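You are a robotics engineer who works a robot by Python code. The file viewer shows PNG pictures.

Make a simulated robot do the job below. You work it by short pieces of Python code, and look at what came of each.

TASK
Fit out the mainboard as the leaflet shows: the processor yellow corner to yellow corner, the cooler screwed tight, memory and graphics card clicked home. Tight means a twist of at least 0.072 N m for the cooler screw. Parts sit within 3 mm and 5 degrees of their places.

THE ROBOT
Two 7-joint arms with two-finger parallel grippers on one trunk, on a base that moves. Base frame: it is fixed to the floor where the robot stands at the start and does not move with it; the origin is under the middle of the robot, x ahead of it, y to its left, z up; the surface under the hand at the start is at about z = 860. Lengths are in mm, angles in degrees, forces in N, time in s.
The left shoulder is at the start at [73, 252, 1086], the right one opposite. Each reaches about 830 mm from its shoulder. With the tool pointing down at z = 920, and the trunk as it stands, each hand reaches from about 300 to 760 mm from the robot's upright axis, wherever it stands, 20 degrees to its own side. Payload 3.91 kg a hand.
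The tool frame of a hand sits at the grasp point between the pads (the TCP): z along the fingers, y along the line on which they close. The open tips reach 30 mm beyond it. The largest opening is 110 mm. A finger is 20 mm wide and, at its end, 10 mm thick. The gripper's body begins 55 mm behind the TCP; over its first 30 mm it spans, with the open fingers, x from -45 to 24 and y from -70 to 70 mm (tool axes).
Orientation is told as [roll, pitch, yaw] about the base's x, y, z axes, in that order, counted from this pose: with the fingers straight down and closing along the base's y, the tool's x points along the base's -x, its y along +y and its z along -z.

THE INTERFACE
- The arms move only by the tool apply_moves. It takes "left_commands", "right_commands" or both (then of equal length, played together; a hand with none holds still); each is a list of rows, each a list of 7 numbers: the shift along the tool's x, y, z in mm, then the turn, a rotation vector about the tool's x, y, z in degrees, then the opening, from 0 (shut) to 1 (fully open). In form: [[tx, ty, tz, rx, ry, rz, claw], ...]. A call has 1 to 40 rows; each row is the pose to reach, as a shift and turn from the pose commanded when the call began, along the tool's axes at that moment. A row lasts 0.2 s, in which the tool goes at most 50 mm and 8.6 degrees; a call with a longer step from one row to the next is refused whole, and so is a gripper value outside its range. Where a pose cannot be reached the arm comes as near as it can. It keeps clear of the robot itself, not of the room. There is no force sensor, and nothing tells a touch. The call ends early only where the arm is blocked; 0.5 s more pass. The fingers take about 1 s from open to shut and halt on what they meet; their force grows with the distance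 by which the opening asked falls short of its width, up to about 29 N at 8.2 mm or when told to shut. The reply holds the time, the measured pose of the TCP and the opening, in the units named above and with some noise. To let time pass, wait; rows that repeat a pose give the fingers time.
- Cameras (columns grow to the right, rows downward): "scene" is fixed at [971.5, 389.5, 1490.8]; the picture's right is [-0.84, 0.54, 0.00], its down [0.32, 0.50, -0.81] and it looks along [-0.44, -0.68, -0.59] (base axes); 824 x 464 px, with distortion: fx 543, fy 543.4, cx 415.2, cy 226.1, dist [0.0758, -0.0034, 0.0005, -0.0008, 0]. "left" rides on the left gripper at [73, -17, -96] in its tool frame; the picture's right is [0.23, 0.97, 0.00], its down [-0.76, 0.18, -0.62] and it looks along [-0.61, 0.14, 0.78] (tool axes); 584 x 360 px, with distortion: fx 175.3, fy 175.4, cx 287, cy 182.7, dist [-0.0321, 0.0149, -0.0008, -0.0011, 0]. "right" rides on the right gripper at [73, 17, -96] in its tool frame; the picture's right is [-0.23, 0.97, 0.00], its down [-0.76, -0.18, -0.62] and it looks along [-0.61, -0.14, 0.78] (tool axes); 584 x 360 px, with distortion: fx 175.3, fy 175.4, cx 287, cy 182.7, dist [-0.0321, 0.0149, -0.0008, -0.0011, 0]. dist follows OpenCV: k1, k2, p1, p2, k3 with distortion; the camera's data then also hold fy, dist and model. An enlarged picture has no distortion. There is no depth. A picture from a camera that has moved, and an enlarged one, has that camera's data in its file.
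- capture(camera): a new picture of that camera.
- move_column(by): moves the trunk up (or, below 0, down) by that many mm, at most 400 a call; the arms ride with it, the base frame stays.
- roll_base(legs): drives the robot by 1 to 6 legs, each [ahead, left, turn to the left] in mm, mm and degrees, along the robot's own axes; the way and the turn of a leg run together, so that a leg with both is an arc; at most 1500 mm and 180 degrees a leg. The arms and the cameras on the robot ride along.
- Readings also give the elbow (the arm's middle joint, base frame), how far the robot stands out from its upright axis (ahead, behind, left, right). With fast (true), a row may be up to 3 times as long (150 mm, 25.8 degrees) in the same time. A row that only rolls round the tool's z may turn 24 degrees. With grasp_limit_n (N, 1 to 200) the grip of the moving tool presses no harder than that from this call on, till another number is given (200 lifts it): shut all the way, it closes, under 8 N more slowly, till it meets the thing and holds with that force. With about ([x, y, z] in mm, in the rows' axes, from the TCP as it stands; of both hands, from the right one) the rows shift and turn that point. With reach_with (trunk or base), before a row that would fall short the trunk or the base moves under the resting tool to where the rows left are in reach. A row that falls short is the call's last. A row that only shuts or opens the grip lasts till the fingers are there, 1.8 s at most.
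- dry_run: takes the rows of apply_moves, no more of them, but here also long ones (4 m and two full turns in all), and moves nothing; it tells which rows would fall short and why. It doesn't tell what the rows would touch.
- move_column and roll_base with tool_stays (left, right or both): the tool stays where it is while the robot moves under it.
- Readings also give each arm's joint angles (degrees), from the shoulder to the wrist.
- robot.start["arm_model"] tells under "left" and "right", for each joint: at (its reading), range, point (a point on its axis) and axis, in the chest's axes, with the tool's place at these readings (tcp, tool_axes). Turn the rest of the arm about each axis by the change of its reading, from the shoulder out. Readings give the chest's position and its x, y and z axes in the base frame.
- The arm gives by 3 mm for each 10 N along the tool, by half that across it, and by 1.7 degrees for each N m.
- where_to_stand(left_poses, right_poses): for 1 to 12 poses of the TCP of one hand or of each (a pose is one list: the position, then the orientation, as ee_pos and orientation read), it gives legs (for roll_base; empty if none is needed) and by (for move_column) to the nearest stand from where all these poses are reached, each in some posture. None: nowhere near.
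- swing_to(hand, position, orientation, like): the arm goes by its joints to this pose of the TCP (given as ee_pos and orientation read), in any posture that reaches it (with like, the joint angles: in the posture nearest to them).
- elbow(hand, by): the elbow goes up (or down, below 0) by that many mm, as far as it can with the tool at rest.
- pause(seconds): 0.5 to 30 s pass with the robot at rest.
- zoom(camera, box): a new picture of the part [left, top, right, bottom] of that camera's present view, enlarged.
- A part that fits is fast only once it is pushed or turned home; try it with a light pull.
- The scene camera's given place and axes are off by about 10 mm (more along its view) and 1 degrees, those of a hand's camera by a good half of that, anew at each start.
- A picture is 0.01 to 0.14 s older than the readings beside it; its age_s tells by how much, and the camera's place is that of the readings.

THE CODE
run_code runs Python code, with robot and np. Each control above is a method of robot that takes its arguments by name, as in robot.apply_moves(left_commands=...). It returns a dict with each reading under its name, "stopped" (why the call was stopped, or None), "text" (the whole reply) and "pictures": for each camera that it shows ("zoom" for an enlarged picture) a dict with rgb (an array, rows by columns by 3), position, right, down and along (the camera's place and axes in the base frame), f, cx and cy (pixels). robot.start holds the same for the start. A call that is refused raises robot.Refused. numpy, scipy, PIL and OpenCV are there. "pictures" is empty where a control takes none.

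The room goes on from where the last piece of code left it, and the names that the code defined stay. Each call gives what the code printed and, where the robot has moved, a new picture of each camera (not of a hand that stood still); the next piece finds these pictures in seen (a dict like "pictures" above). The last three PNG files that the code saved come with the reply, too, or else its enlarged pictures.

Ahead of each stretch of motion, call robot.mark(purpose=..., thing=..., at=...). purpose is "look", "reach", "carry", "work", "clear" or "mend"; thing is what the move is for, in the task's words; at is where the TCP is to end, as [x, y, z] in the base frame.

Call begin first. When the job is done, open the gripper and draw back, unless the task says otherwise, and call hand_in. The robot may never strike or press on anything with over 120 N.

Request:
begin()

```text
The code runs in /workdir/runs/start0.
t: 0.0
left_ee_pos: [340.3, 130.0, 1141.1]
left_orientation: [-0.1, -0.1, 0.1]
left_gripper_width: 110.0
left_joint angles: [139.3, 32.0, -62.3, 117.7, 123.9, -113.4, 96.9]
left_elbow: [351.1, 407.9, 1190.1]
right_ee_pos: [389.4, -185.7, 1144.6]
right_orientation: [0.0, 0.0, 0.1]
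right_gripper_width: 109.6
right_joint angles: [141.1, 41.1, -67.9, 112.0, -59.9, 115.2, -99.1]
right_elbow: [322.9, -448.5, 1192.1]
trunk travel left (down, up): [-350.0, 164.0]
robot x, y, heading: [0.8, -0.7, 0.1]
stands out: [437.0, 306.0, 480.0, 523.0]
chest position: [55.9, 0.6, 1095.9]
chest axes: [[0.8595, 0.0, -0.5112], [0.0, 1.0, 0.0], [0.5112, 0.0, 0.8595]]
at 0 s; pictures: scene, right, left
```

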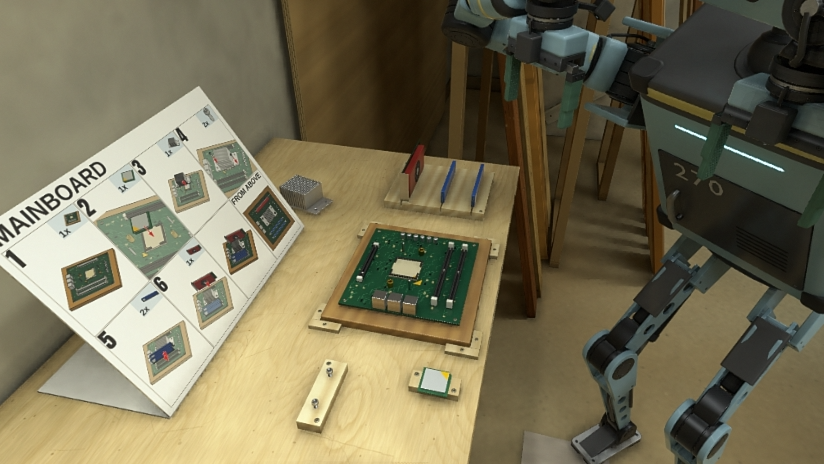

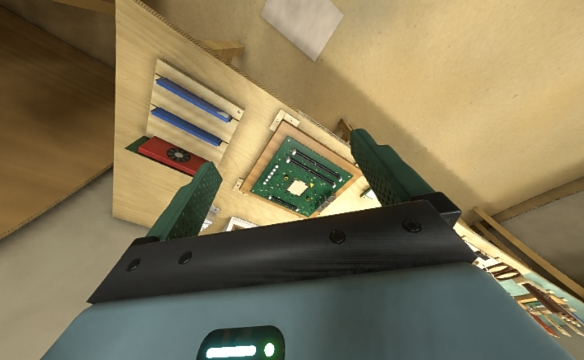

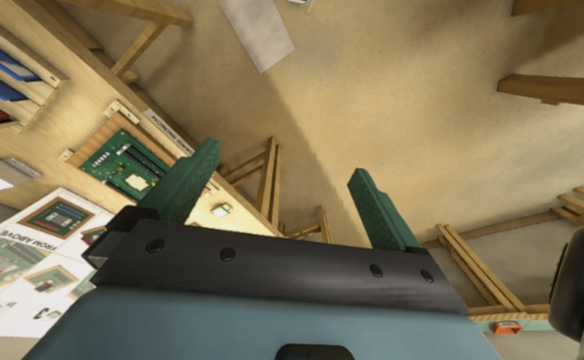

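```python
from PIL import Image
import cv2, json
def sv(p,name,s=1):
    im=Image.fromarray(p['rgb'])
    if s!=1: im=im.resize((int(im.width*s),int(im.height*s)),Image.LANCZOS)
    im.save(name)
print(robot.start.keys())
print(robot.start['arm_model'])
for k,p in robot.start['pictures'].items():
    print(k,{a:b for a,b in p.items() if a!='rgb'})
for i,b in enumerate([[0,130,170,320],[90,150,220,290],[150,80,310,240]]):
    r=robot.zoom(camera='scene',box=b)
    p=r['pictures']['zoom']
    print(p['rgb'].shape,{a:b for a,b in p.items() if a!='rgb'})
    sv(p,f'z{i}.png')
```

```text
dict_keys(['stopped', 'text', 't', 'left_ee_pos', 'left_orientation', 'left_gripper_width', 'left_joint angles', 'left_elbow', 'right_ee_pos', 'right_orientation', 'right_gripper_width', 'right_joint angles', 'right_elbow', 'trunk travel left (down, up)', 'robot x, y, heading', 'stands out', 'chest position', 'chest axes', 'pictures', 'arm_model'])
{'left': {'at': [139.25, 32.04, -62.27, 117.69, 123.95, -113.38, 96.86], 'range': [[-66.0, 170.0], [-23.0, 147.0], [-147.0, 147.0], [2.0, 144.0], [-164.0, 164.0], [-115.0, 115.0], [-172.0, 172.0]], 'point': [[20.0, 182.0, 0.0], [20.0, 252.0, 0.0], [75.2, 305.0, 64.1], [202.8, 406.0, 233.5], [187.5, 320.1, 287.8], [125.3, 129.8, 347.5], [153.4, 129.8, 300.2]], 'axis': [[0.0, -1.0, 0.0], [-0.7576, 0.0, 0.6527], [-0.5533, -0.5305, -0.6422], [0.8317, -0.3945, -0.3907], [0.2979, 0.9109, -0.2855], [-0.8531, 0.1199, -0.5077], [-0.5113, 0.0009, 0.8594]], 'slides': [False, False, False, False, False, False, False], 'tcp': [222.5, 129.7, 184.2], 'tool_axes': [[-0.8594, 0.0005, -0.5113], [0.0009, 1.0, -0.0005], [0.5113, -0.0009, -0.8594]]}, 'right': {'at': [141.08, 41.14, -67.89, 112.04, -59.85, 115.16, -99.12], 'range': [[-66.0, 170.0], [-23.0, 147.0], [-147.0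, 147.0], [2.0, 144.0], [-164.0, 164.0], [-115.0, 115.0], [-172.0, 172.0]], 'point': [[20.0, -182.0, 0.0], [20.0, -252.0, 0.0], [67.2, -317.7, 58.5], [180.2, -450.0, 216.3], [185.1, -372.6, 283.7], [165.5, -185.9, 375.4], [193.6, -185.9, 328.1]], 'axis': [[0.0, -1.0, 0.0], [0.778, 0.0, -0.6283], [0.4732, -0.6579, 0.5859], [-0.8763, -0.2835, 0.3895], [-0.0941, 0.8937, 0.4388], [-0.8487, 0.1585, -0.5047], [0.5111, 0.0001, -0.8595]], 'slides': [False, False, False, False, False, False, False], 'tcp': [262.6, -185.9, 212.1], 'tool_axes': [[-0.8595, 0.0, -0.5111], [0.0, 1.0, 0.0001], [0.5111, 0.0001, -0.8595]]}}
scene {'position': array([ 971.5,  389.5, 1490.8]), 'right': array([-0.8421,  0.5393,  0.    ]), 'down': array([ 0.3173,  0.4955, -0.8086]), 'along': array([-0.4361, -0.6809, -0.5883]), 'f': 543.0, 'cx': 415.2, 'cy': 226.1, 'fy': 543.4, 'dist': array([ 0.0758, -0.0034,  0.0005, -0.0008,  0.    ]), 'model': 'radial', 'age_s': 0.026}
right {'position': array([ 316.9, -168.7, 1238.3]), 'right': array([2.271e-01, 9.738e-01, 3.000e-04]), 'down': array([ 0.7622, -0.178 ,  0.6225]), 'along': array([ 0.6063, -0.1412, -0.7827]), 'f': 175.3, 'cx': 287.0, 'cy': 182.7, 'fy': 175.4, 'dist': array([-0.0321,  0.0149, -0.0008, -0.0011,  0.    ]), 'model': 'radial', 'age_s': 0.041}
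left {'position': array([ 268.1,  112.4, 1237.2]), 'right': array([-0.2275,  0.9737, -0.0017]), 'down': array([0.761 , 0.1788, 0.6237]), 'along': array([ 0.6076,  0.1406, -0.7817]), 'f': 175.3, 'cx': 287.0, 'cy': 182.7, 'fy': 175.4, 'dist': array([-0.0321,  0.0149, -0.0008, -0.0011,  0.    ]), 'model': 'radial', 'age_s': 0.035}
(460, 824, 3) {'position': array([ 971.5,  389.5, 1490.8]), 'right': array([-0.8421,  0.5393,  0.    ]), 'down': array([ 0.3173,  0.4955, -0.8086]), 'along': array([-0.4361, -0.6809, -0.5883]), 'f': 1338.7, 'cx': 1037.6, 'cy': 232.8, 'age_s': 0.026}
(460, 824, 3) {'position': array([ 971.5,  389.5, 1490.8]), 'right': array([-0.8421,  0.5393,  0.    ]), 'down': array([ 0.3173,  0.4955, -0.8086]), 'along': array([-0.4361, -0.6809, -0.5883]), 'f': 1805.1, 'cx': 1259.1, 'cy': 249.9, 'age_s': 0.026}
(460, 824, 3) {'position': array([ 971.5,  389.5, 1490.8]), 'right': array([-0.8421,  0.5393,  0.    ]), 'down': array([ 0.3173,  0.4955, -0.8086]), 'along': array([-0.4361, -0.6809, -0.5883]), 'f': 1573.3, 'cx': 940.2, 'cy': 419.6, 'age_s': 0.026}
at 0 s; pictures: z0.png, z1.png, z2.png
```

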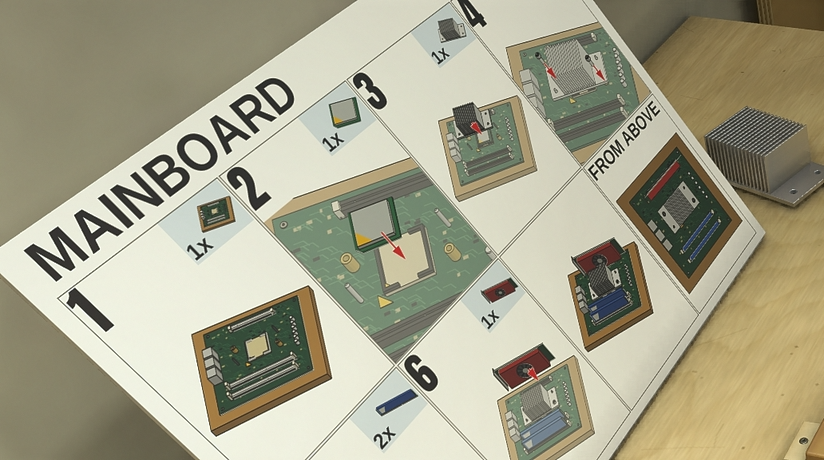

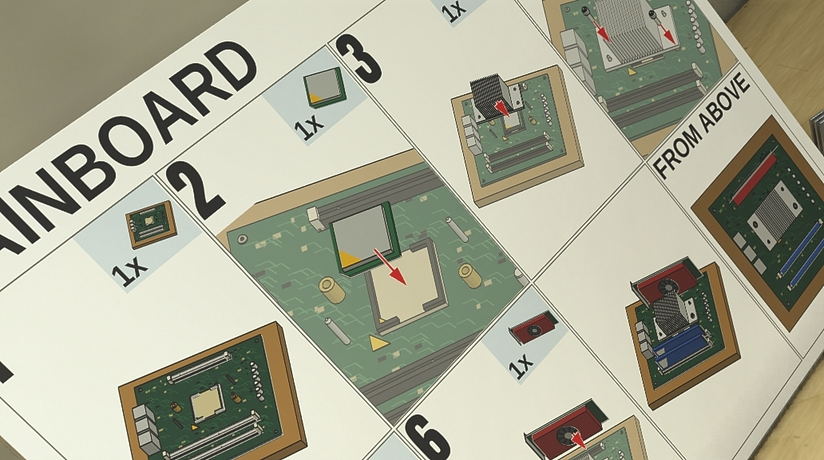

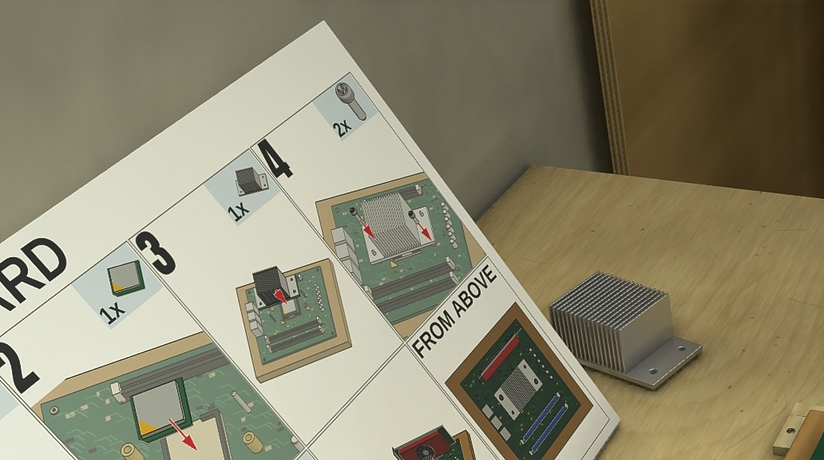

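```python
def Z(cam,b,name=None):
    r=robot.zoom(camera=cam,box=b); p=r['pictures']['zoom']
    if name: sv(p,name)
    return p
Z('scene',[170,125,290,195],'z0.png')
Z('scene',[180,180,310,260],'z1.png')
Z('scene',[125,260,255,390],'z2.png')
```

```text
at 0 s; pictures: z0.png, z1.png, z2.png
```

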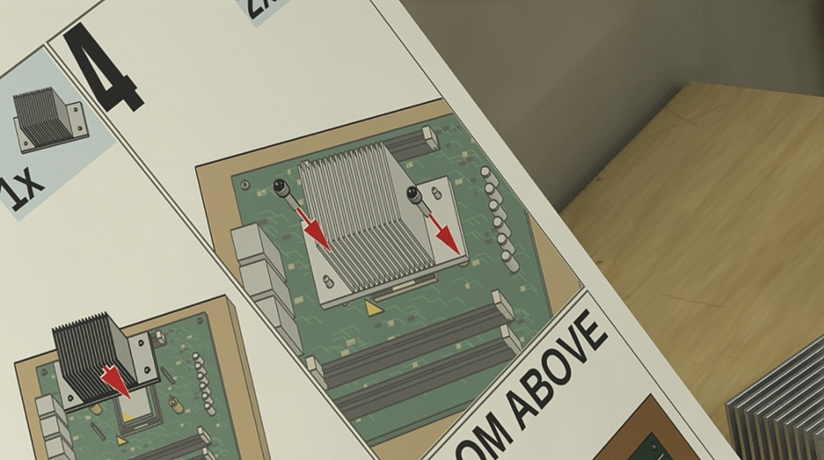

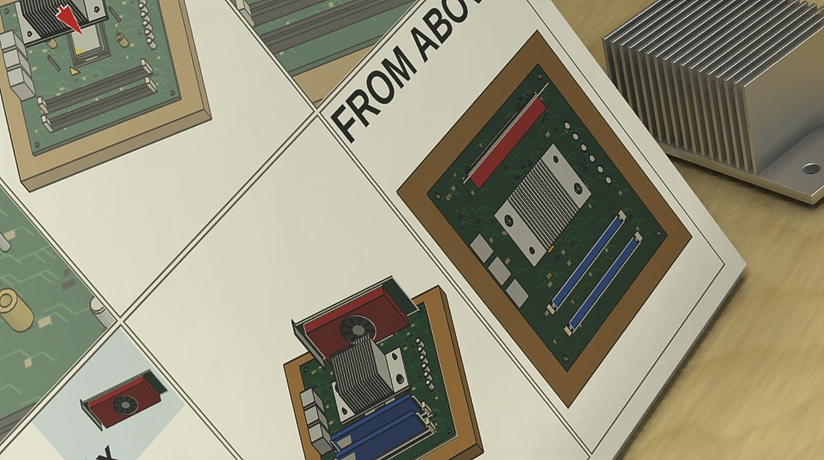

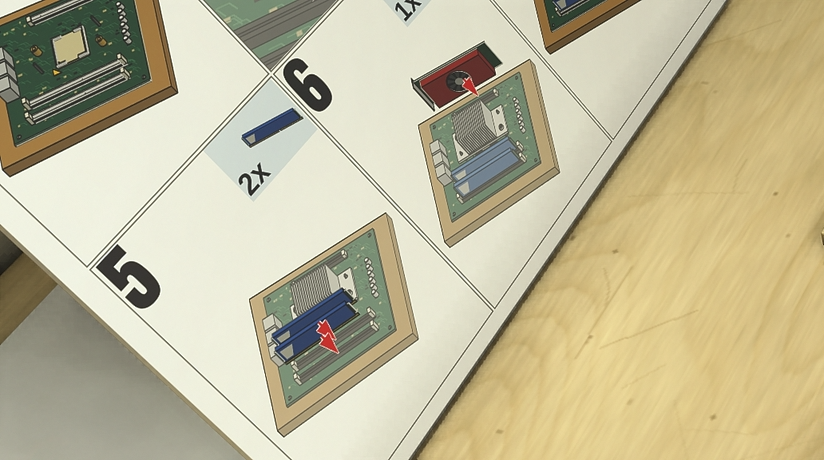

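```python
Z('scene',[320,215,510,345],'z0.png')
Z('scene',[280,345,480,440],'z1.png')
Z('scene',[370,135,510,225],'z2.png')
```

```text
at 0 s; pictures: z0.png, z1.png, z2.png
```

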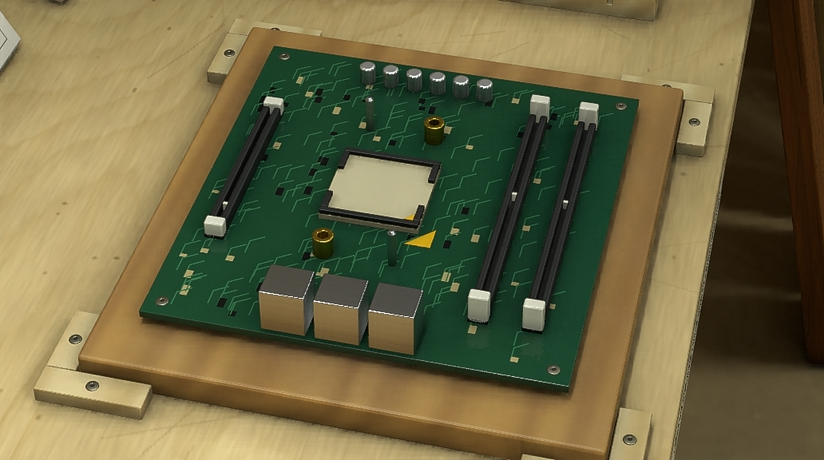

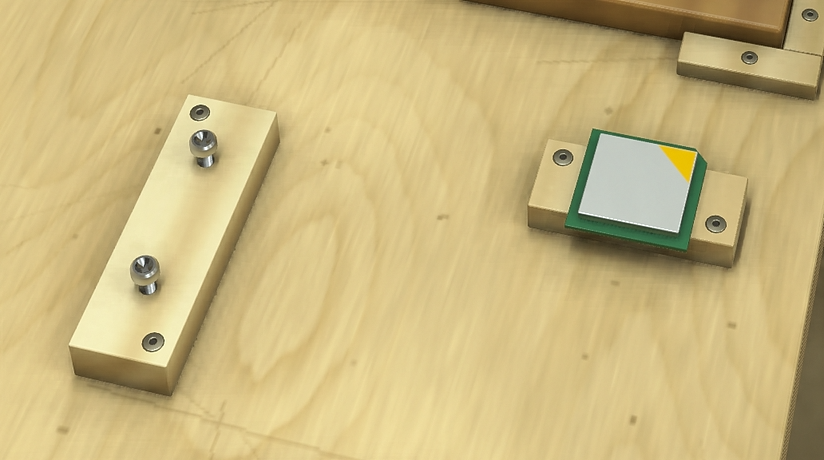

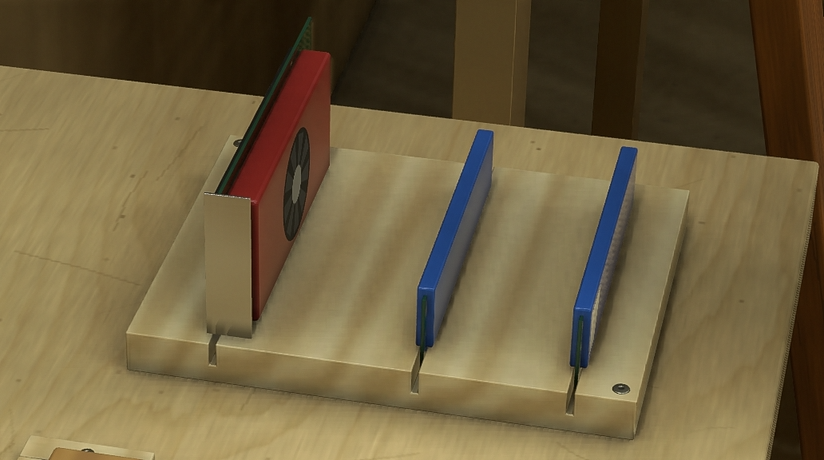

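```python
Z('right',[100,20,400,260],'z0.png')
Z('left',[0,20,300,340],'z1.png')
Z('right',[440,200,584,360],'z2.png')
def ray(p,u,v):
    f=p['f']; fy=p.get('fy',f)
    if 'dist' in p:
        K=np.array([[f,0,p['cx']],[0,fy,p['cy']],[0,0,1]])
        xy=cv2.undistortPoints(np.array([[[u,v]]],float),K,np.array(p['dist'])).ravel()
    else: xy=[(u-p['cx'])/f,(v-p['cy'])/fy]
    d=p['right']*xy[0]+p['down']*xy[1]+p['along']
    return p['position'],d/np.linalg.norm(d)
def onz(p,u,v,z):
    o,d=ray(p,u,v); return o+d*(z-o[2])/d[2]
S=robot.start['pictures']['scene']
for n,uv,z in [('tc',(520,166),860),('te',(468,463),860),('tfar',(275,138),860),('cpu',(435,381),875),('sock',(406,268),885),('s1',(329,372),890),('s2',(315,402),890),('cool',(303,195),880),('gpu',(413,175),900),('m1',(449,183),890),('m2',(477,186),890),('b1',(371,223),875),('b2',(491,240),875),('b3',(470,345),875),('b4',(322,315),875),('leaf1',(170,417),860),('leaf2',(304,228),860)]:
    print(n,onz(S,*uv,z).round(1))
```

```text
tc [ 171.4 -408.9  860. ]
te [714.9 108.8 860. ]
tfar [ 597.8 -848.3  860. ]
cpu [687.6  -3.  875. ]
sock [ 601.5 -217.5  885. ]
s1 [807.8 -84.3 890. ]
s2 [843.2 -50.6 890. ]
cool [ 655.1 -534.5  880. ]
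gpu [ 438.1 -452.   900. ]
m1 [ 382.8 -397.5  890. ]
m2 [ 340.5 -356.1  890. ]
b1 [ 581.8 -378.1  875. ]
b2 [ 420.  -210.2  875. ]
b3 [607.7 -28.4 875. ]
b4 [ 765.7 -202.7  875. ]
leaf1 [1003.3 -156.1  860. ]
leaf2 [ 690.6 -452.7  860. ]
at 0 s; pictures: z0.png, z1.png, z2.png
```

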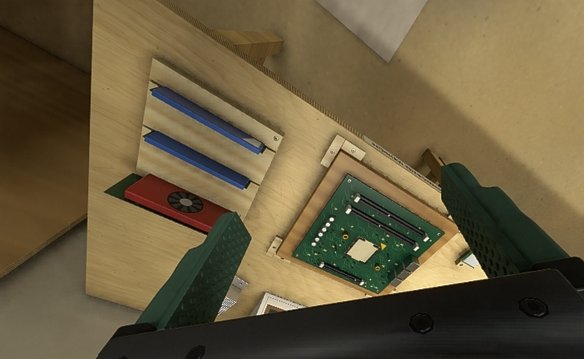

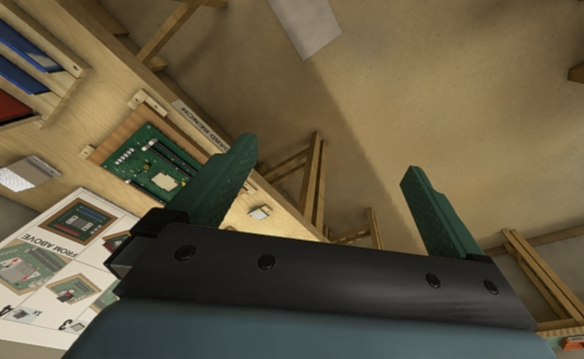

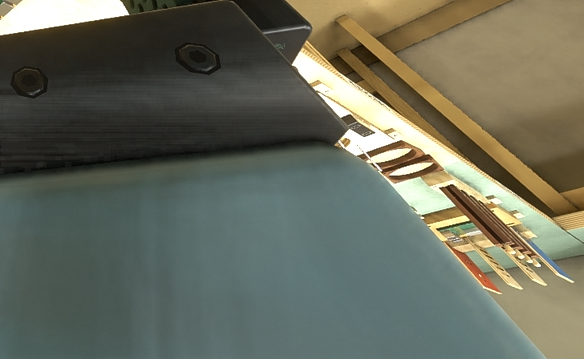

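```python
def ZC(cam,u,v,w=None):
    W,H=(824,464) if cam=='scene' else (584,360)
    if w is None: w=W/6
    h=w*H/W
    l=min(max(u-w/2,0),W-w); t=min(max(v-h/2,0),H-h)
    return Z(cam,[float(l),float(t),float(l+w),float(t+h)])
p=ZC('scene',322,390,90); sv(p,'z0.png'); print(p['f'],p['rgb'].shape)
p=ZC('scene',305,195,90); sv(p,'z1.png'); print(p['f'])
p=ZC('scene',208,118,70); sv(p,'z2.png'); print(p['f'])
```

```text
4986.2 (460, 824, 3)
4945.9
6351.7
at 0 s; pictures: z0.png, z1.png, z2.png
```

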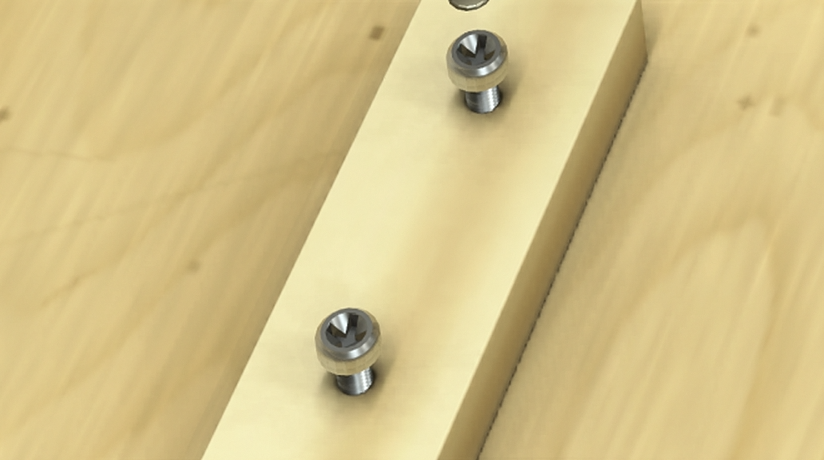

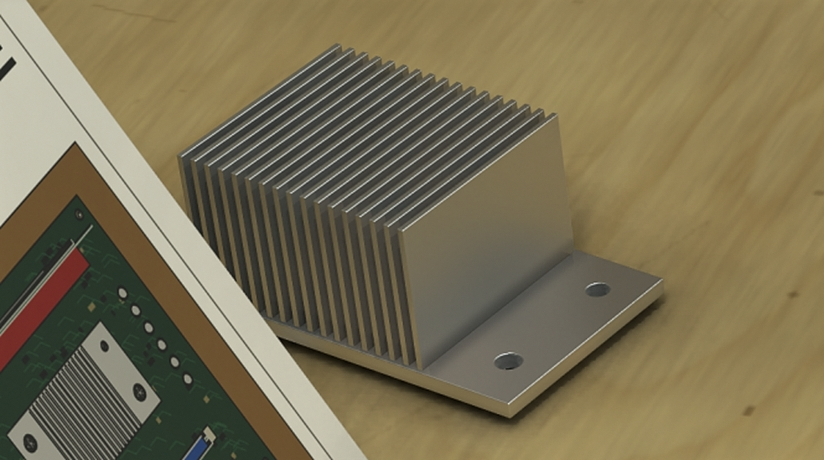

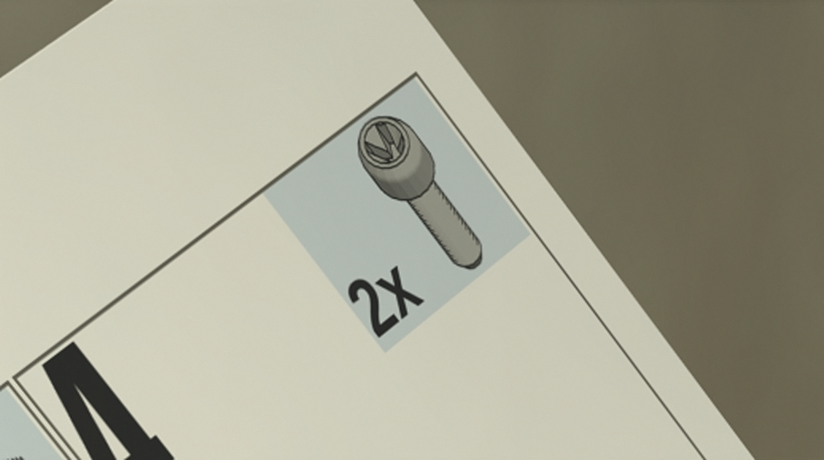

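```python
p=ZC('right',520,285,110); sv(p,'z0.png')
p=ZC('left',510,325,150); sv(p,'z1.png')
p=ZC('left',235,210,110); sv(p,'z2.png')
R0=robot.start['pictures']['right'];L0=robot.start['pictures']['left']
for uv in [(490,255),(510,275),(530,290),(560,320)]:
    print(onz(R0,*uv,860).round(), ray(R0,*uv)[1].round(2))
print(onz(L0,505,327,860).round())
```

```text
[1185.  509.  860.] [ 0.75  0.58 -0.32]
[1413.  685.  860.] [ 0.76  0.59 -0.26]
[1628.  870.  860.] [ 0.76  0.61 -0.22]
[2210. 1315.  860.] [ 0.78  0.61 -0.16]
[1603. 2220.  860.]
at 0 s; pictures: z0.png, z1.png, z2.png
```

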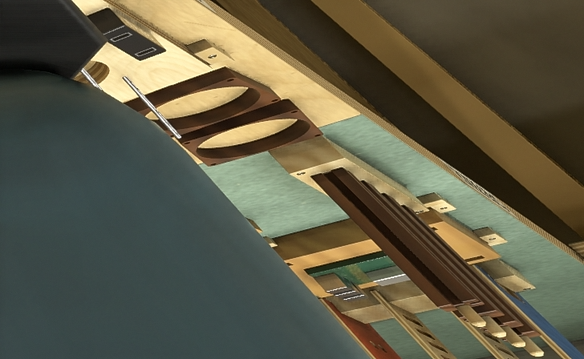

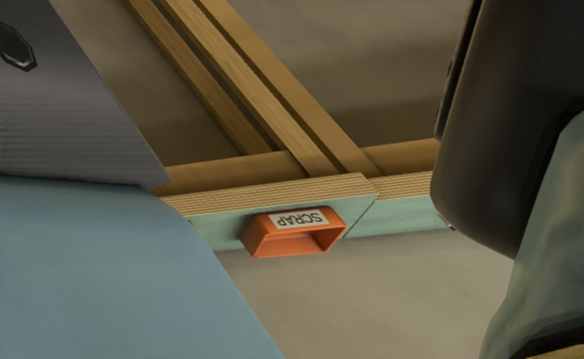

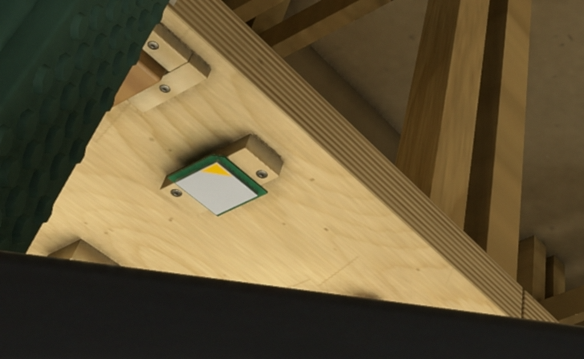

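```python
p=ZC('right',385,200,100); sv(p,'z0.png')
p=ZC('right',480,255,70); sv(p,'z1.png')
p=ZC('left',285,230,100); sv(p,'z2.png')
```

```text
at 0 s; pictures: z0.png, z1.png, z2.png
```

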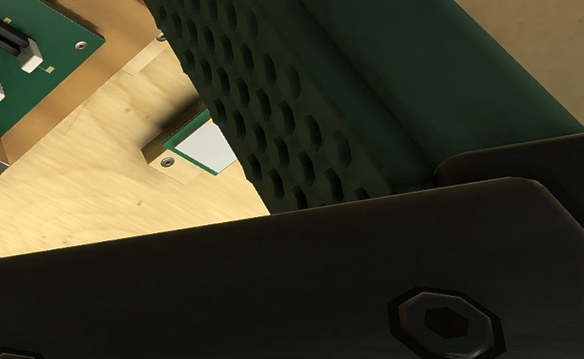

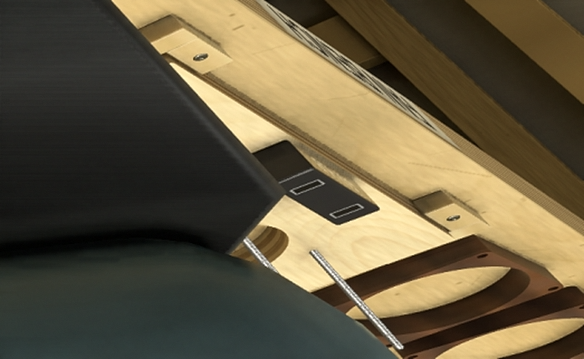

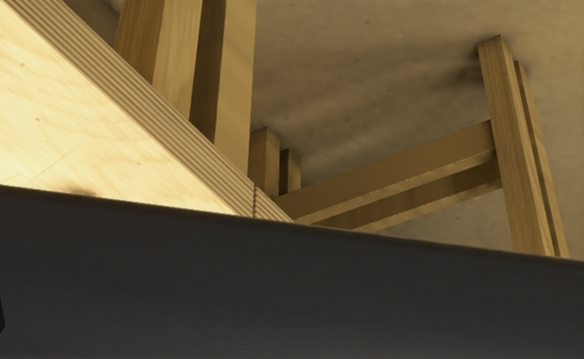

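```python
Z('scene',[0,330,330,464],'z0.png')
p=ZC('scene',406,268,110); sv(p,'z1.png')
Z('scene',[280,400,500,464],'z2.png')
```

```text
at 0 s; pictures: z0.png, z1.png, z2.png
```

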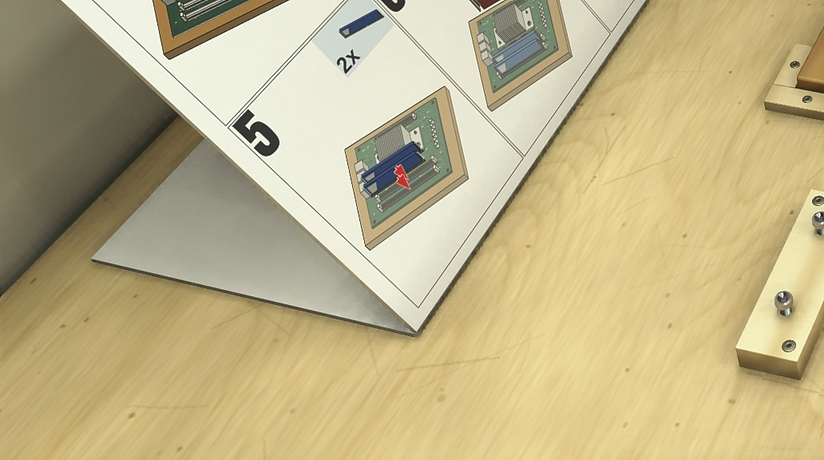

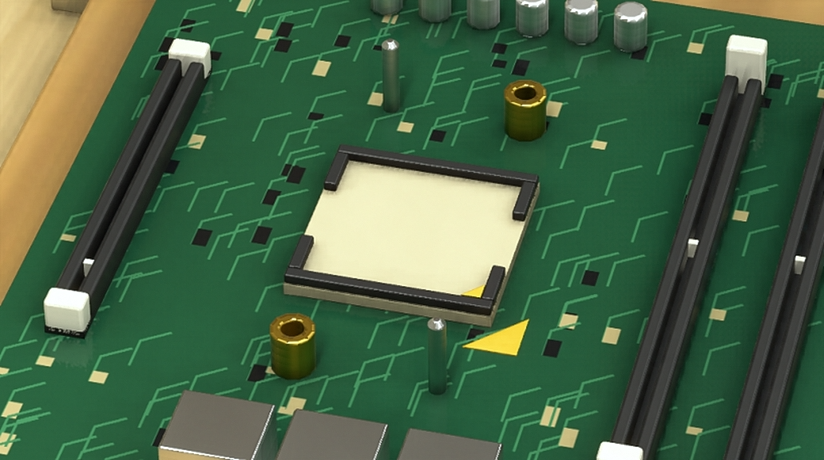

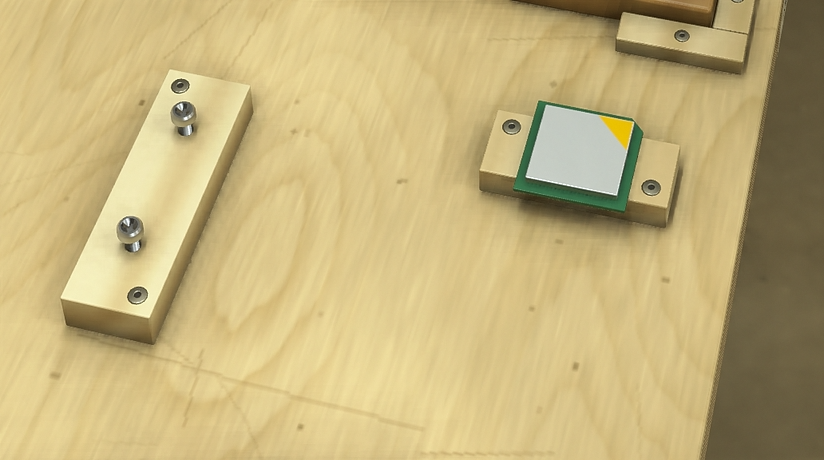

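```python
from scipy.spatial.transform import Rotation as Rot, Slerp
R00=np.diag([-1.,1,-1])
def o2R(o): return Rot.from_euler('xyz',o,degrees=True).as_matrix()@R00
def R2o(R): return Rot.from_matrix(R@R00.T).as_euler('xyz',degrees=True)
for i in range(6):
    r=robot.capture(camera='right'); p=r['pictures']['right']
    print(r.get('right_ee_pos'),r.get('right_orientation'),p['position'],p['along'],p['right'])
print(r.keys()); print(r['text'])
print(onz(L0,248,232,860))
ah=np.array([0.69,-0.724,0]); lf=np.array([0.724,0.69,0])
def W(A,L,z): return list(ah*A+lf*L+np.array([0,0,z]))
print(robot.where_to_stand(left_poses=[W(476,496,905)+[0,0,-46],W(572,285,920)+[0,0,-136],W(618,575,920)+[0,0,-46],W(572,285,1050)+[0,0,-46]],right_poses=[W(839,105,910)+[0,0,-46],W(572,285,940)+[0,0,-136],W(492,0,920)+[0,0,-136],W(490,285,920)+[0,0,-136]])['text'])
```

```text
None None [ 316.9 -168.7 1238.3] [ 0.6063 -0.1412 -0.7827] [2.271e-01 9.738e-01 3.000e-04]
None None [ 316.9 -168.7 1238.3] [ 0.6063 -0.1412 -0.7827] [2.271e-01 9.738e-01 3.000e-04]
None None [ 316.9 -168.7 1238.3] [ 0.6063 -0.1412 -0.7827] [2.271e-01 9.738e-01 3.000e-04]
None None [ 316.9 -168.7 1238.3] [ 0.6063 -0.1412 -0.7827] [2.271e-01 9.738e-01 3.000e-04]
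None None [ 316.9 -168.7 1238.3] [ 0.6063 -0.1412 -0.7827] [2.271e-01 9.738e-01 3.000e-04]
None None [ 316.9 -168.7 1238.3] [ 0.6063 -0.1412 -0.7827] [2.271e-01 9.738e-01 3.000e-04]
dict_keys(['stopped', 'text', 'taken', 'pictures'])
taken
[812.26062078  96.03678264 860.        ]
legs: [[225.0, 75.0, 0.0], [0.0, 0.0, -30.0]]
by: -100.0
at 0 s; pictures: scene
```

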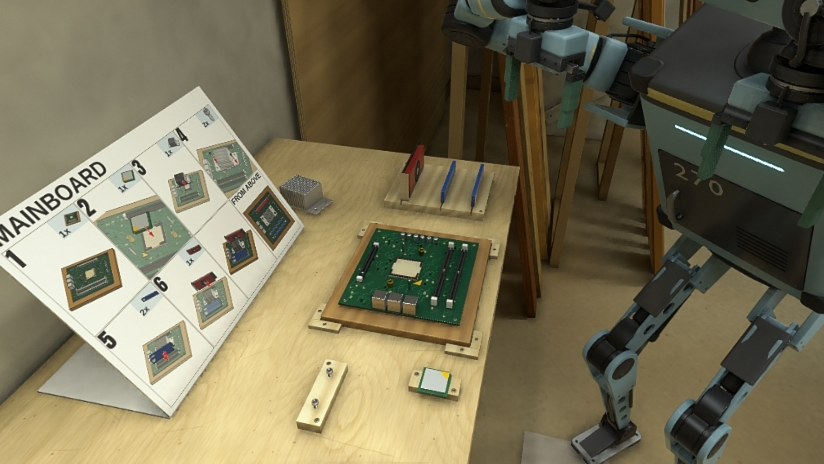

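```python
from scipy.optimize import least_squares
AM=robot.start['arm_model']
def fk(h,q,allp=False):
    m=AM[h]; R=np.eye(3); t=np.zeros(3); pts=[]
    for i in range(7):
        a=np.array(m['axis'][i]); a=a/np.linalg.norm(a); p=np.array(m['point'][i])
        pts.append(R@p+t)
        Ri=Rot.from_rotvec(a*np.radians(q[i]-m['at'][i])).as_matrix()
        t=R@(p-Ri@p)+t; R=R@Ri
    P=R@np.array(m['tcp'])+t; Rt=R@np.array(m['tool_axes']).T
    return (P,Rt,pts) if allp else (P,Rt)
CH0=np.array(robot.start['chest position']); CA0=np.array(robot.start['chest axes']).T
print(CA0@fk('left',AM['left']['at'])[0]+CH0)
def ik(h,P,R,q0=None,dz=0):
    # P,R in robot frame
    m=AM[h]; rg=np.array(m['range']); 
    if q0 is None: q0=np.array(m['at'])
    Pc=CA0.T@(np.array(P)-CH0-[0,0,dz]); Rc=CA0.T@R
    mid=rg.mean(1); hw=(rg[:,1]-rg[:,0])/2
    def f(q):
        p,r=fk(h,q)
        return np.r_[(p-Pc),Rot.from_matrix(r@Rc.T).as_rotvec()*300,0.3*((q-mid)/hw)**4]
    s=least_squares(f,np.clip(q0,rg[:,0]+.1,rg[:,1]-.1),bounds=(rg[:,0],rg[:,1]))
    return s.x,np.linalg.norm(s.fun[:6]),np.min(np.minimum(s.x-rg[:,0],rg[:,1]-s.x))
T=[('left','cpu',476,496,905,0),('left','sock',572,285,920,-90),('left','scr',618,575,920,0),('left','drv',490,690,1020,0),('left','scr1',590,325,1040,0),('left','scr2',555,245,1040,0),('left','scr2up',555,245,1100,0),
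('right','cool',839,105,910,0),('right','coolP',572,285,940,90),('right','m2',492,0,920,90),('right','m2r',552,0,920,-90),('right','slot',475,285,930,90),('right','gpu',630,5,950,90),('right','gpuP',660,285,960,90)]
for A0,L0 in [(100,300),(130,320)]:
  print(A0,L0)
  for h,n,A,L,z,ph in T:
    q,e,mg=ik(h,[A-A0,L-L0,z],o2R([0,0,ph]))
    print(' ',h,n,q.round(),round(e,1),round(mg))
p=ZC('right',195,115,130); sv(p,'z0.png')
p=ZC('scene',462,185,90); sv(p,'z1.png')
p=ZC('left',35,75,110); sv(p,'z2.png')
```

```text
[ 341.30179  130.3     1140.4779 ]
100 300
  left cpu [128.  52. -96. 134.  93. -87.  82.] 0.0 10
  left sock [130.  11. -96.  94.  98. -85.  -8.] 0.0 30
  left scr [129.  52. -96. 103.  95. -89.  51.] 0.0 26
  left drv [ 137.   79.  -84.  121.  104. -107.   44.] 0.0 8
  left scr1 [142.  15. -92.  90. 110. -93.  74.] 0.0 22
  left scr2 [142.   4. -90.  85. 111. -93.  82.] 0.0 22
  left scr2up [147.   2. -88.  79. 116. -98.  79.] 0.0 17
  right cool [ 121.    0.  -77.   11. -103.   90. -170.] 21.7 2
  right coolP [ 123.   16.  -85.  107.  -90.   95. -172.] 55.2 0
  right m2 [ 101.   53.  -59.  143.  -88.  115. -172.] 112.5 0
  right m2r [129.  63. -95. 118. -86.  90. -35.] 0.0 25
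  right slot [ 129.   17.  -91.  117.  -83.   88. -170.] 0.0 2
  right gpu [ 166.   35. -147.  128.  -99.   51. -172.] 160.2 0
  right gpuP [ 130.   14.  -92.   98.  -90.   88. -172.] 112.1 0
130 320
  left cpu [128.  49. -96. 139.  93. -86.  90.] 0.0 5
  left sock [130.   8. -96.  97.  99. -84.  -2.] 0.0 31
  left scr [129.  52. -96. 110.  95. -89.  58.] 0.0 26
  left drv [ 136.   81.  -81.  128.  107. -107.   50.] 0.0 8
  left scr1 [142.  14. -91.  94. 111. -93.  80.] 0.0 22
  left scr2 [142.   1. -89.  88. 111. -92.  87.] 0.0 23
  left scr2up [148.   0. -86.  82. 116. -97.  85.] 0.0 18
  right cool [ 123.    9.  -94.   26.  -86.   90. -163.] 0.0 9
  right coolP [ 120.   19.  -81.  112.  -90.   99. -172.] 38.6 0
  right m2 [ 101.   56.  -58.  144.  -85.  115. -172.] 111.9 0
  right m2r [127.  69. -93. 124. -86.  91. -36.] 0.0 20
  right slot [ 129.   20.  -91.  125.  -82.   87. -166.] 0.0 6
  right gpu [ 110.   48.  -65.  128.  -90.  115. -172.] 173.5 0
  right gpuP [ 127.   17.  -87.  103.  -90.   93. -172.] 95.8 0
at 0 s; pictures: z0.png, z1.png, z2.png
```

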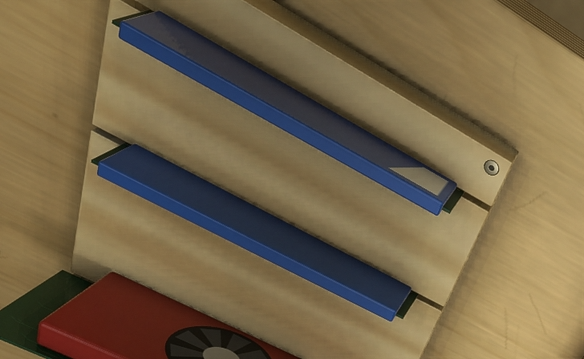

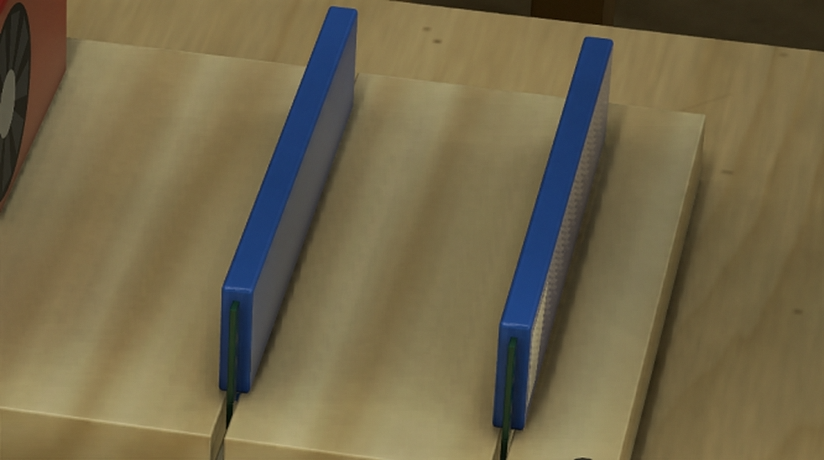

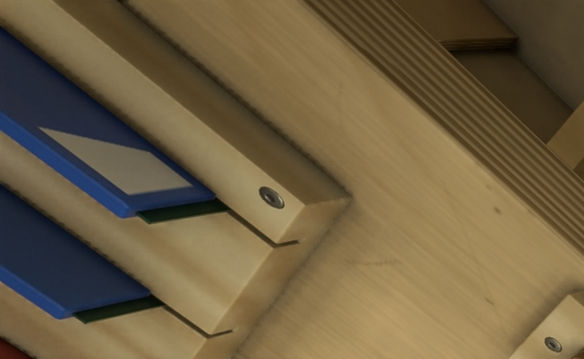

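```python
TH=np.radians(-46.4)
RT=Rot.from_euler('z',TH).as_matrix()
def AL(P): return RT.T@np.array(P,float)
def BW(P): return RT@np.array(P,float)
p=ZC('scene',305,195,90)
for n,uv,z in [('near',(510,417),860),('right',(663,293),860),('nearT',(510,404),864),('h1',(509,361),864),('h2',(597,289),864),('finb1',(422,369),864),('finb2',(575,252),864)]:
    print(n,AL(onz(p,*uv,z)).round(1))
for z in [895,900,905]:
    print(z,[AL(onz(p,*uv,z)).round(1) for uv in [(402,231),(557,114),(337,44),(178,156)]])
p=Z('scene',[320,215,510,345])
for n,uv,z in [('pcb',(273,46),880),('pcb',(638,99),880),('pcb',(570,386),880),('pcb',(141,313),880)]:
    print(n,AL(onz(p,*uv,z)).round(1))
for A0,L0 in [(110,300),(120,300),(130,300)]:
  print(A0,L0)
  for h,n,A,L,z,ph in [('left','cpu',476,496,905,0),('right','cool',839,105,920,0),('right','cool',839,105,980,-10),('right','coolP',572,285,940,-90),('right','m2',552,0,920,-270),('right','slot',475,285,930,-90),('right','slot',500,285,930,90)]:
    q0=np.array(AM[h]['at']); 
    if h=='right': q0[6]=np.clip(-120-ph,-170,170)
    q,e,mg=ik(h,[A-A0,L-L0,z],o2R([0,0,ph]),q0)
    print(' ',h,n,q.round(),round(e,1),round(mg))
```

```text
near [797.5 142.6 860. ]
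right [782.3  87.4 860. ]
nearT [796.8 143.1 864. ]
h1 [803.5 127.3 864. ]
h2 [795.1  95.  864. ]
finb1 [821.3 134.9 864. ]
finb2 [805.7  81.6 864. ]
895 [array([825.6, 126.8, 895. ]), array([810.7,  72. , 895. ]), array([872.8,  54.7, 895. ]), array([887.5, 109.6, 895. ])]
900 [array([821.9, 133.9, 900. ]), array([807.1,  79.5, 900. ]), array([868.7,  62.4, 900. ]), array([883.3, 116.8, 900. ])]
905 [array([818.2, 141. , 905. ]), array([803.6,  87.1, 905. ]), array([864.6,  70.1, 905. ]), array([879.2, 124.1, 905. ])]
pcb [658.7 180.4 880. ]
pcb [462.1 179.9 880. ]
pcb [461.1 387.6 880. ]
pcb [656.5 389.3 880. ]
110 300
  left cpu [128.  52. -96. 136.  93. -87.  83.] 0.0 8
  right cool [ 122.    0.  -76.   11. -104.   92. -170.] 13.5 2
  right cool [ 127.    0.  -79.   11. -100.   97. -160.] 17.7 9
  right coolP [133.  16. -97. 100. -79.  85.  -7.] 0.0 30
  right m2 [129.  64. -95. 120. -86.  90. 146.] 0.0 24
  right slot [133.  17. -95. 119. -80.  83.  11.] 0.0 25
  right slot [ 116.   17.  -80.  115.  -90.  100. -172.] 1.7 0
120 300
  left cpu [128.  53. -96. 138.  93. -87.  85.] 0.0 6
  right cool [ 122.    0.  -79.   11. -101.   93. -170.] 5.1 2
  right cool [ 127.    0.  -79.   11.  -99.   97. -159.] 9.3 9
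  right coolP [133.  16. -97. 102. -79.  85.  -5.] 0.0 30
  right m2 [129.  65. -95. 122. -86.  90. 147.] 0.0 22
  right slot [133.  17. -95. 121. -80.  83.  13.] 0.0 23
  right slot [ 128.   18.  -91.  116.  -83.   88. -171.] 0.0 1
130 300
  left cpu [128.  53. -96. 139.  93. -87.  86.] 0.0 5
  right cool [ 124.    6.  -94.   23.  -85.   91. -163.] 0.0 9
  right cool [ 128.    0.  -87.   11.  -92.   98. -159.] 1.0 9
  right coolP [133.  17. -96. 104. -79.  84.  -4.] 0.0 31
  right m2 [129.  66. -95. 124. -86.  90. 148.] 0.0 20
  right slot [133.  17. -95. 122. -80.  83.  15.] 0.0 22
  right slot [ 129.   17.  -91.  118.  -83.   87. -170.] 0.0 2
at 0 s; pictures: 037_zoom.png, 038_zoom.png
```

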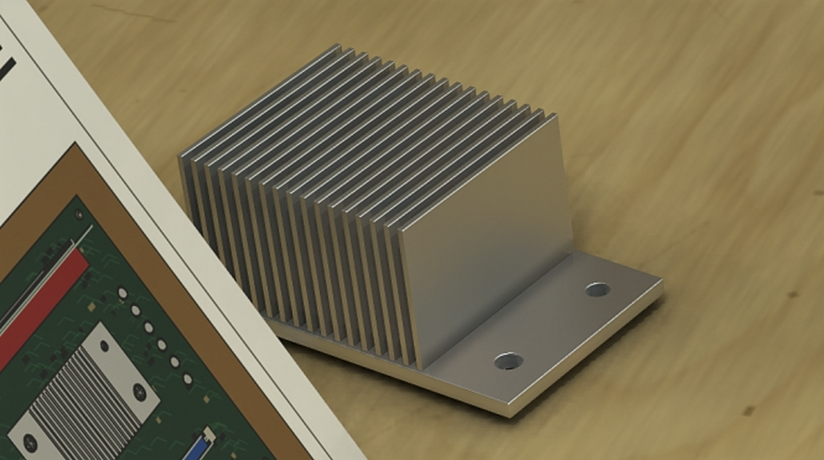

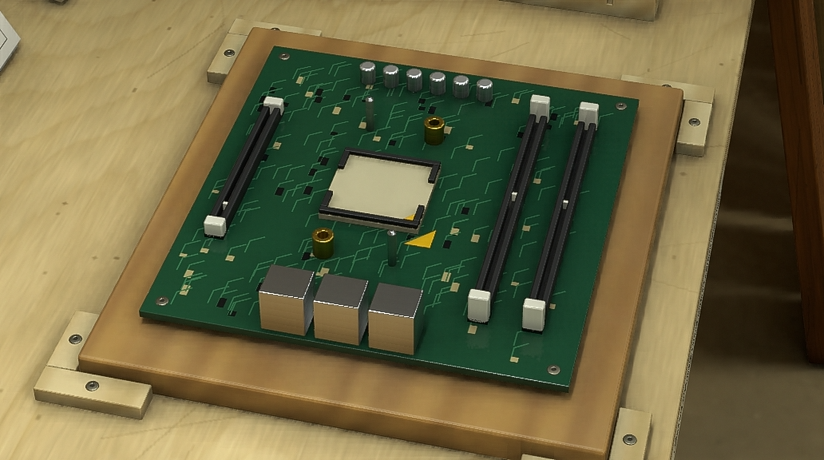

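```python
g=BW([140,280,0]); th=np.radians(-46.4)
V=np.array([[np.sin(th)/th,-(1-np.cos(th))/th],[(1-np.cos(th))/th,np.sin(th)/th]])
v=np.linalg.solve(V,g[:2]); print(g,v)
OBS={}
OBS['start']={'r':robot.start}
robot.mark(purpose='reach',thing='processor',at=[float(x) for x in BW([480,410,1141])])
r=robot.roll_base(legs=[[float(v[0]),float(v[1]),-46.4]])
print(r['text']); last=r
```

```text
[299.31485733  91.70941164   0.        ] [245.64028792 207.83910532]
t: 2.9
left_ee_pos: [628.4, -75.1, 1140.6]
left_orientation: [-0.1, 0.0, -47.3]
left_gripper_width: 110.0
left_joint angles: [139.3, 32.0, -62.3, 117.7, 123.9, -113.4, 96.9]
left_elbow: [837.2, 104.9, 1192.5]
right_ee_pos: [429.4, -326.6, 1144.7]
right_orientation: [0.0, 0.0, -47.1]
right_gripper_width: 109.6
right_joint angles: [141.1, 41.1, -67.9, 112.0, -59.9, 115.2, -99.1]
right_elbow: [191.5, -454.6, 1189.3]
trunk travel left (down, up): [-350.0, 164.0]
robot x, y, heading: [301.1, 86.4, -47.0]
stands out: [437.0, 306.0, 480.0, 523.0]
chest position: [339.4, 46.2, 1096.5]
chest axes: [[0.5845, -0.6299, -0.5114], [0.7329, 0.6803, -0.0002], [0.3481, -0.3747, 0.8593]]
at 3 s; pictures: scene, right, left
```

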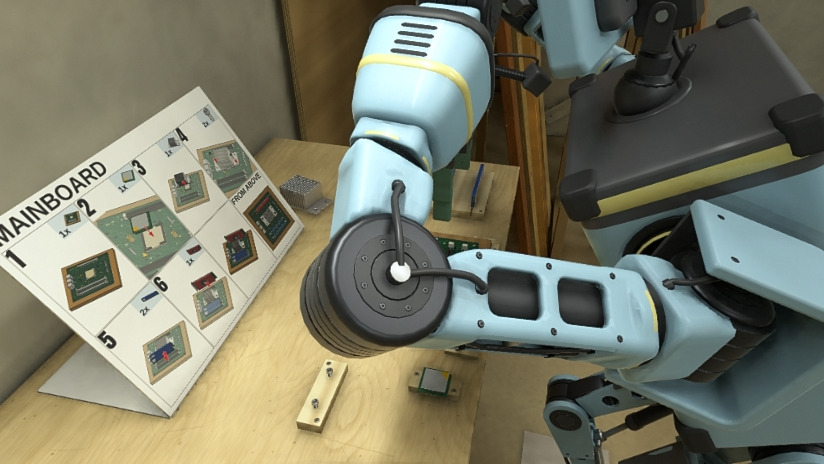

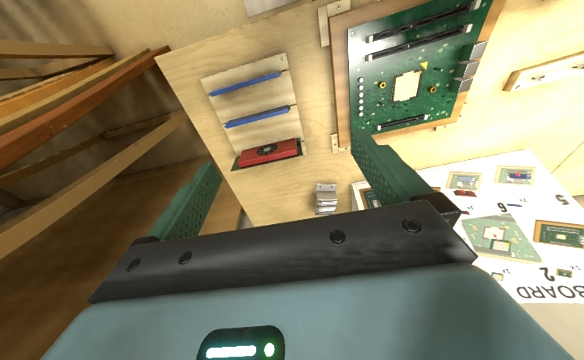

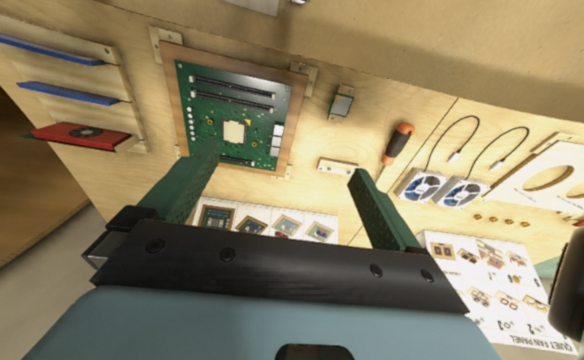

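```python
p=ZC('left',390,160,130); sv(p,'z0.png',1.5)
p=ZC('left',235,120,150); sv(p,'z1.png',1.5)
p=ZC('right',410,75,150); sv(p,'z2.png',1.5)
print(seen['left']['position'],seen['right']['position'],p['position'])
```

```text
[ 564.7  -33.7 1236.8] [ 393.2 -261.3 1239.4] [ 393.2 -261.3 1239.4]
at 3 s; pictures: z0.png, z1.png, z2.png
```

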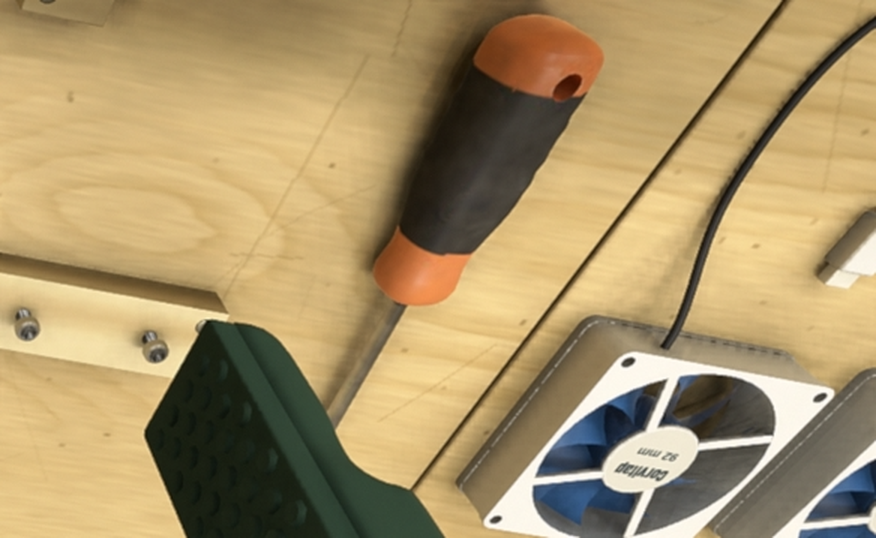

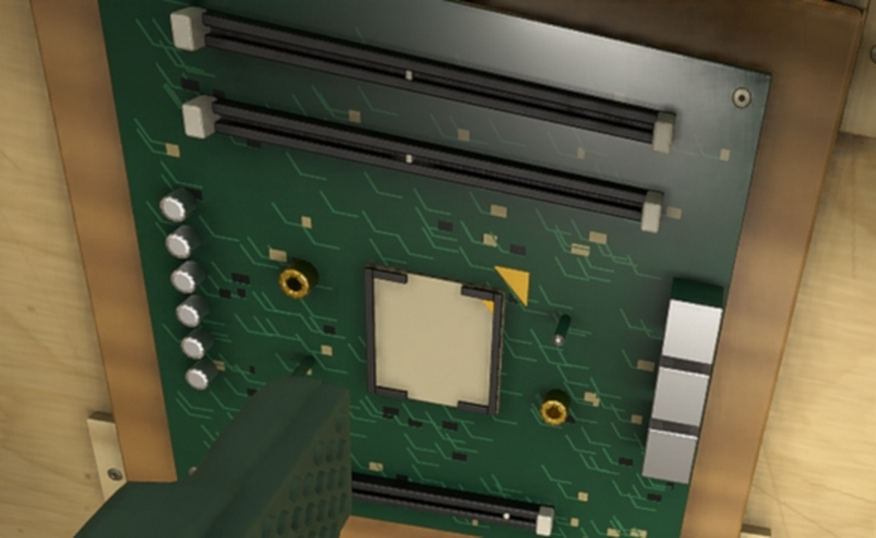

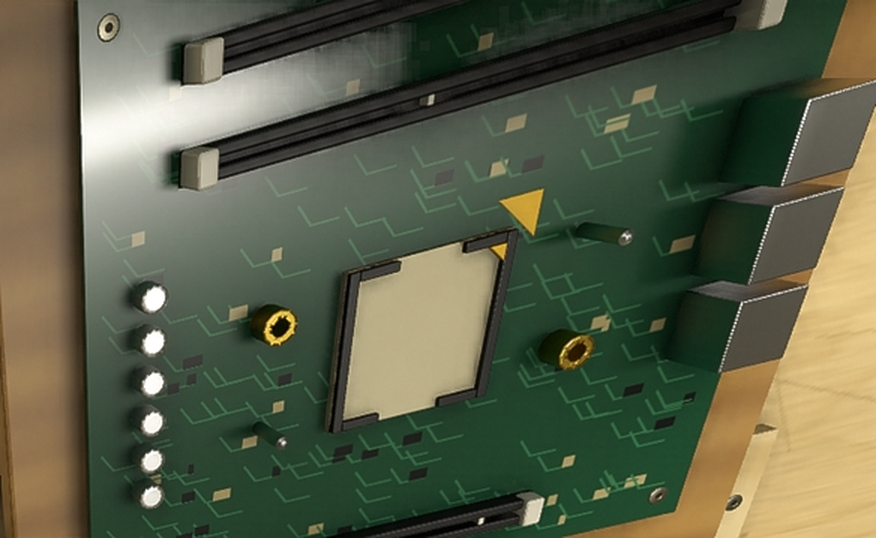

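```python
import time,os,glob,datetime
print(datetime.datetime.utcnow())
print(sorted(os.listdir('.'))[:80])
im=Image.open('038_zoom.png'); print(im.info)
t=time.time(); p=ZC('left',235,120,146); print(time.time()-t, p['f'],p['cx'],p['cy'],p['rgb'].shape)
t=time.time(); p=ZC('scene',235,120,146); print(time.time()-t)
r=robot.dry_run(left_commands=[[0,0,1,0,0,0,1]]); print(r['text'])
```

```text
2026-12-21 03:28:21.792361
['.link', '.mark', '.new', '.shown', 'now.json', 'pics', 'printed.txt', 'z0.png', 'z1.png', 'z2.png']
Traceback (most recent call last):
  File "code14", line 5, in <module>
    im=Image.open('038_zoom.png'); print(im.info)
FileNotFoundError: [Errno 2] No such file or directory: '038_zoom.png'
at 3 s; pictures: none, as the robot has not moved
```

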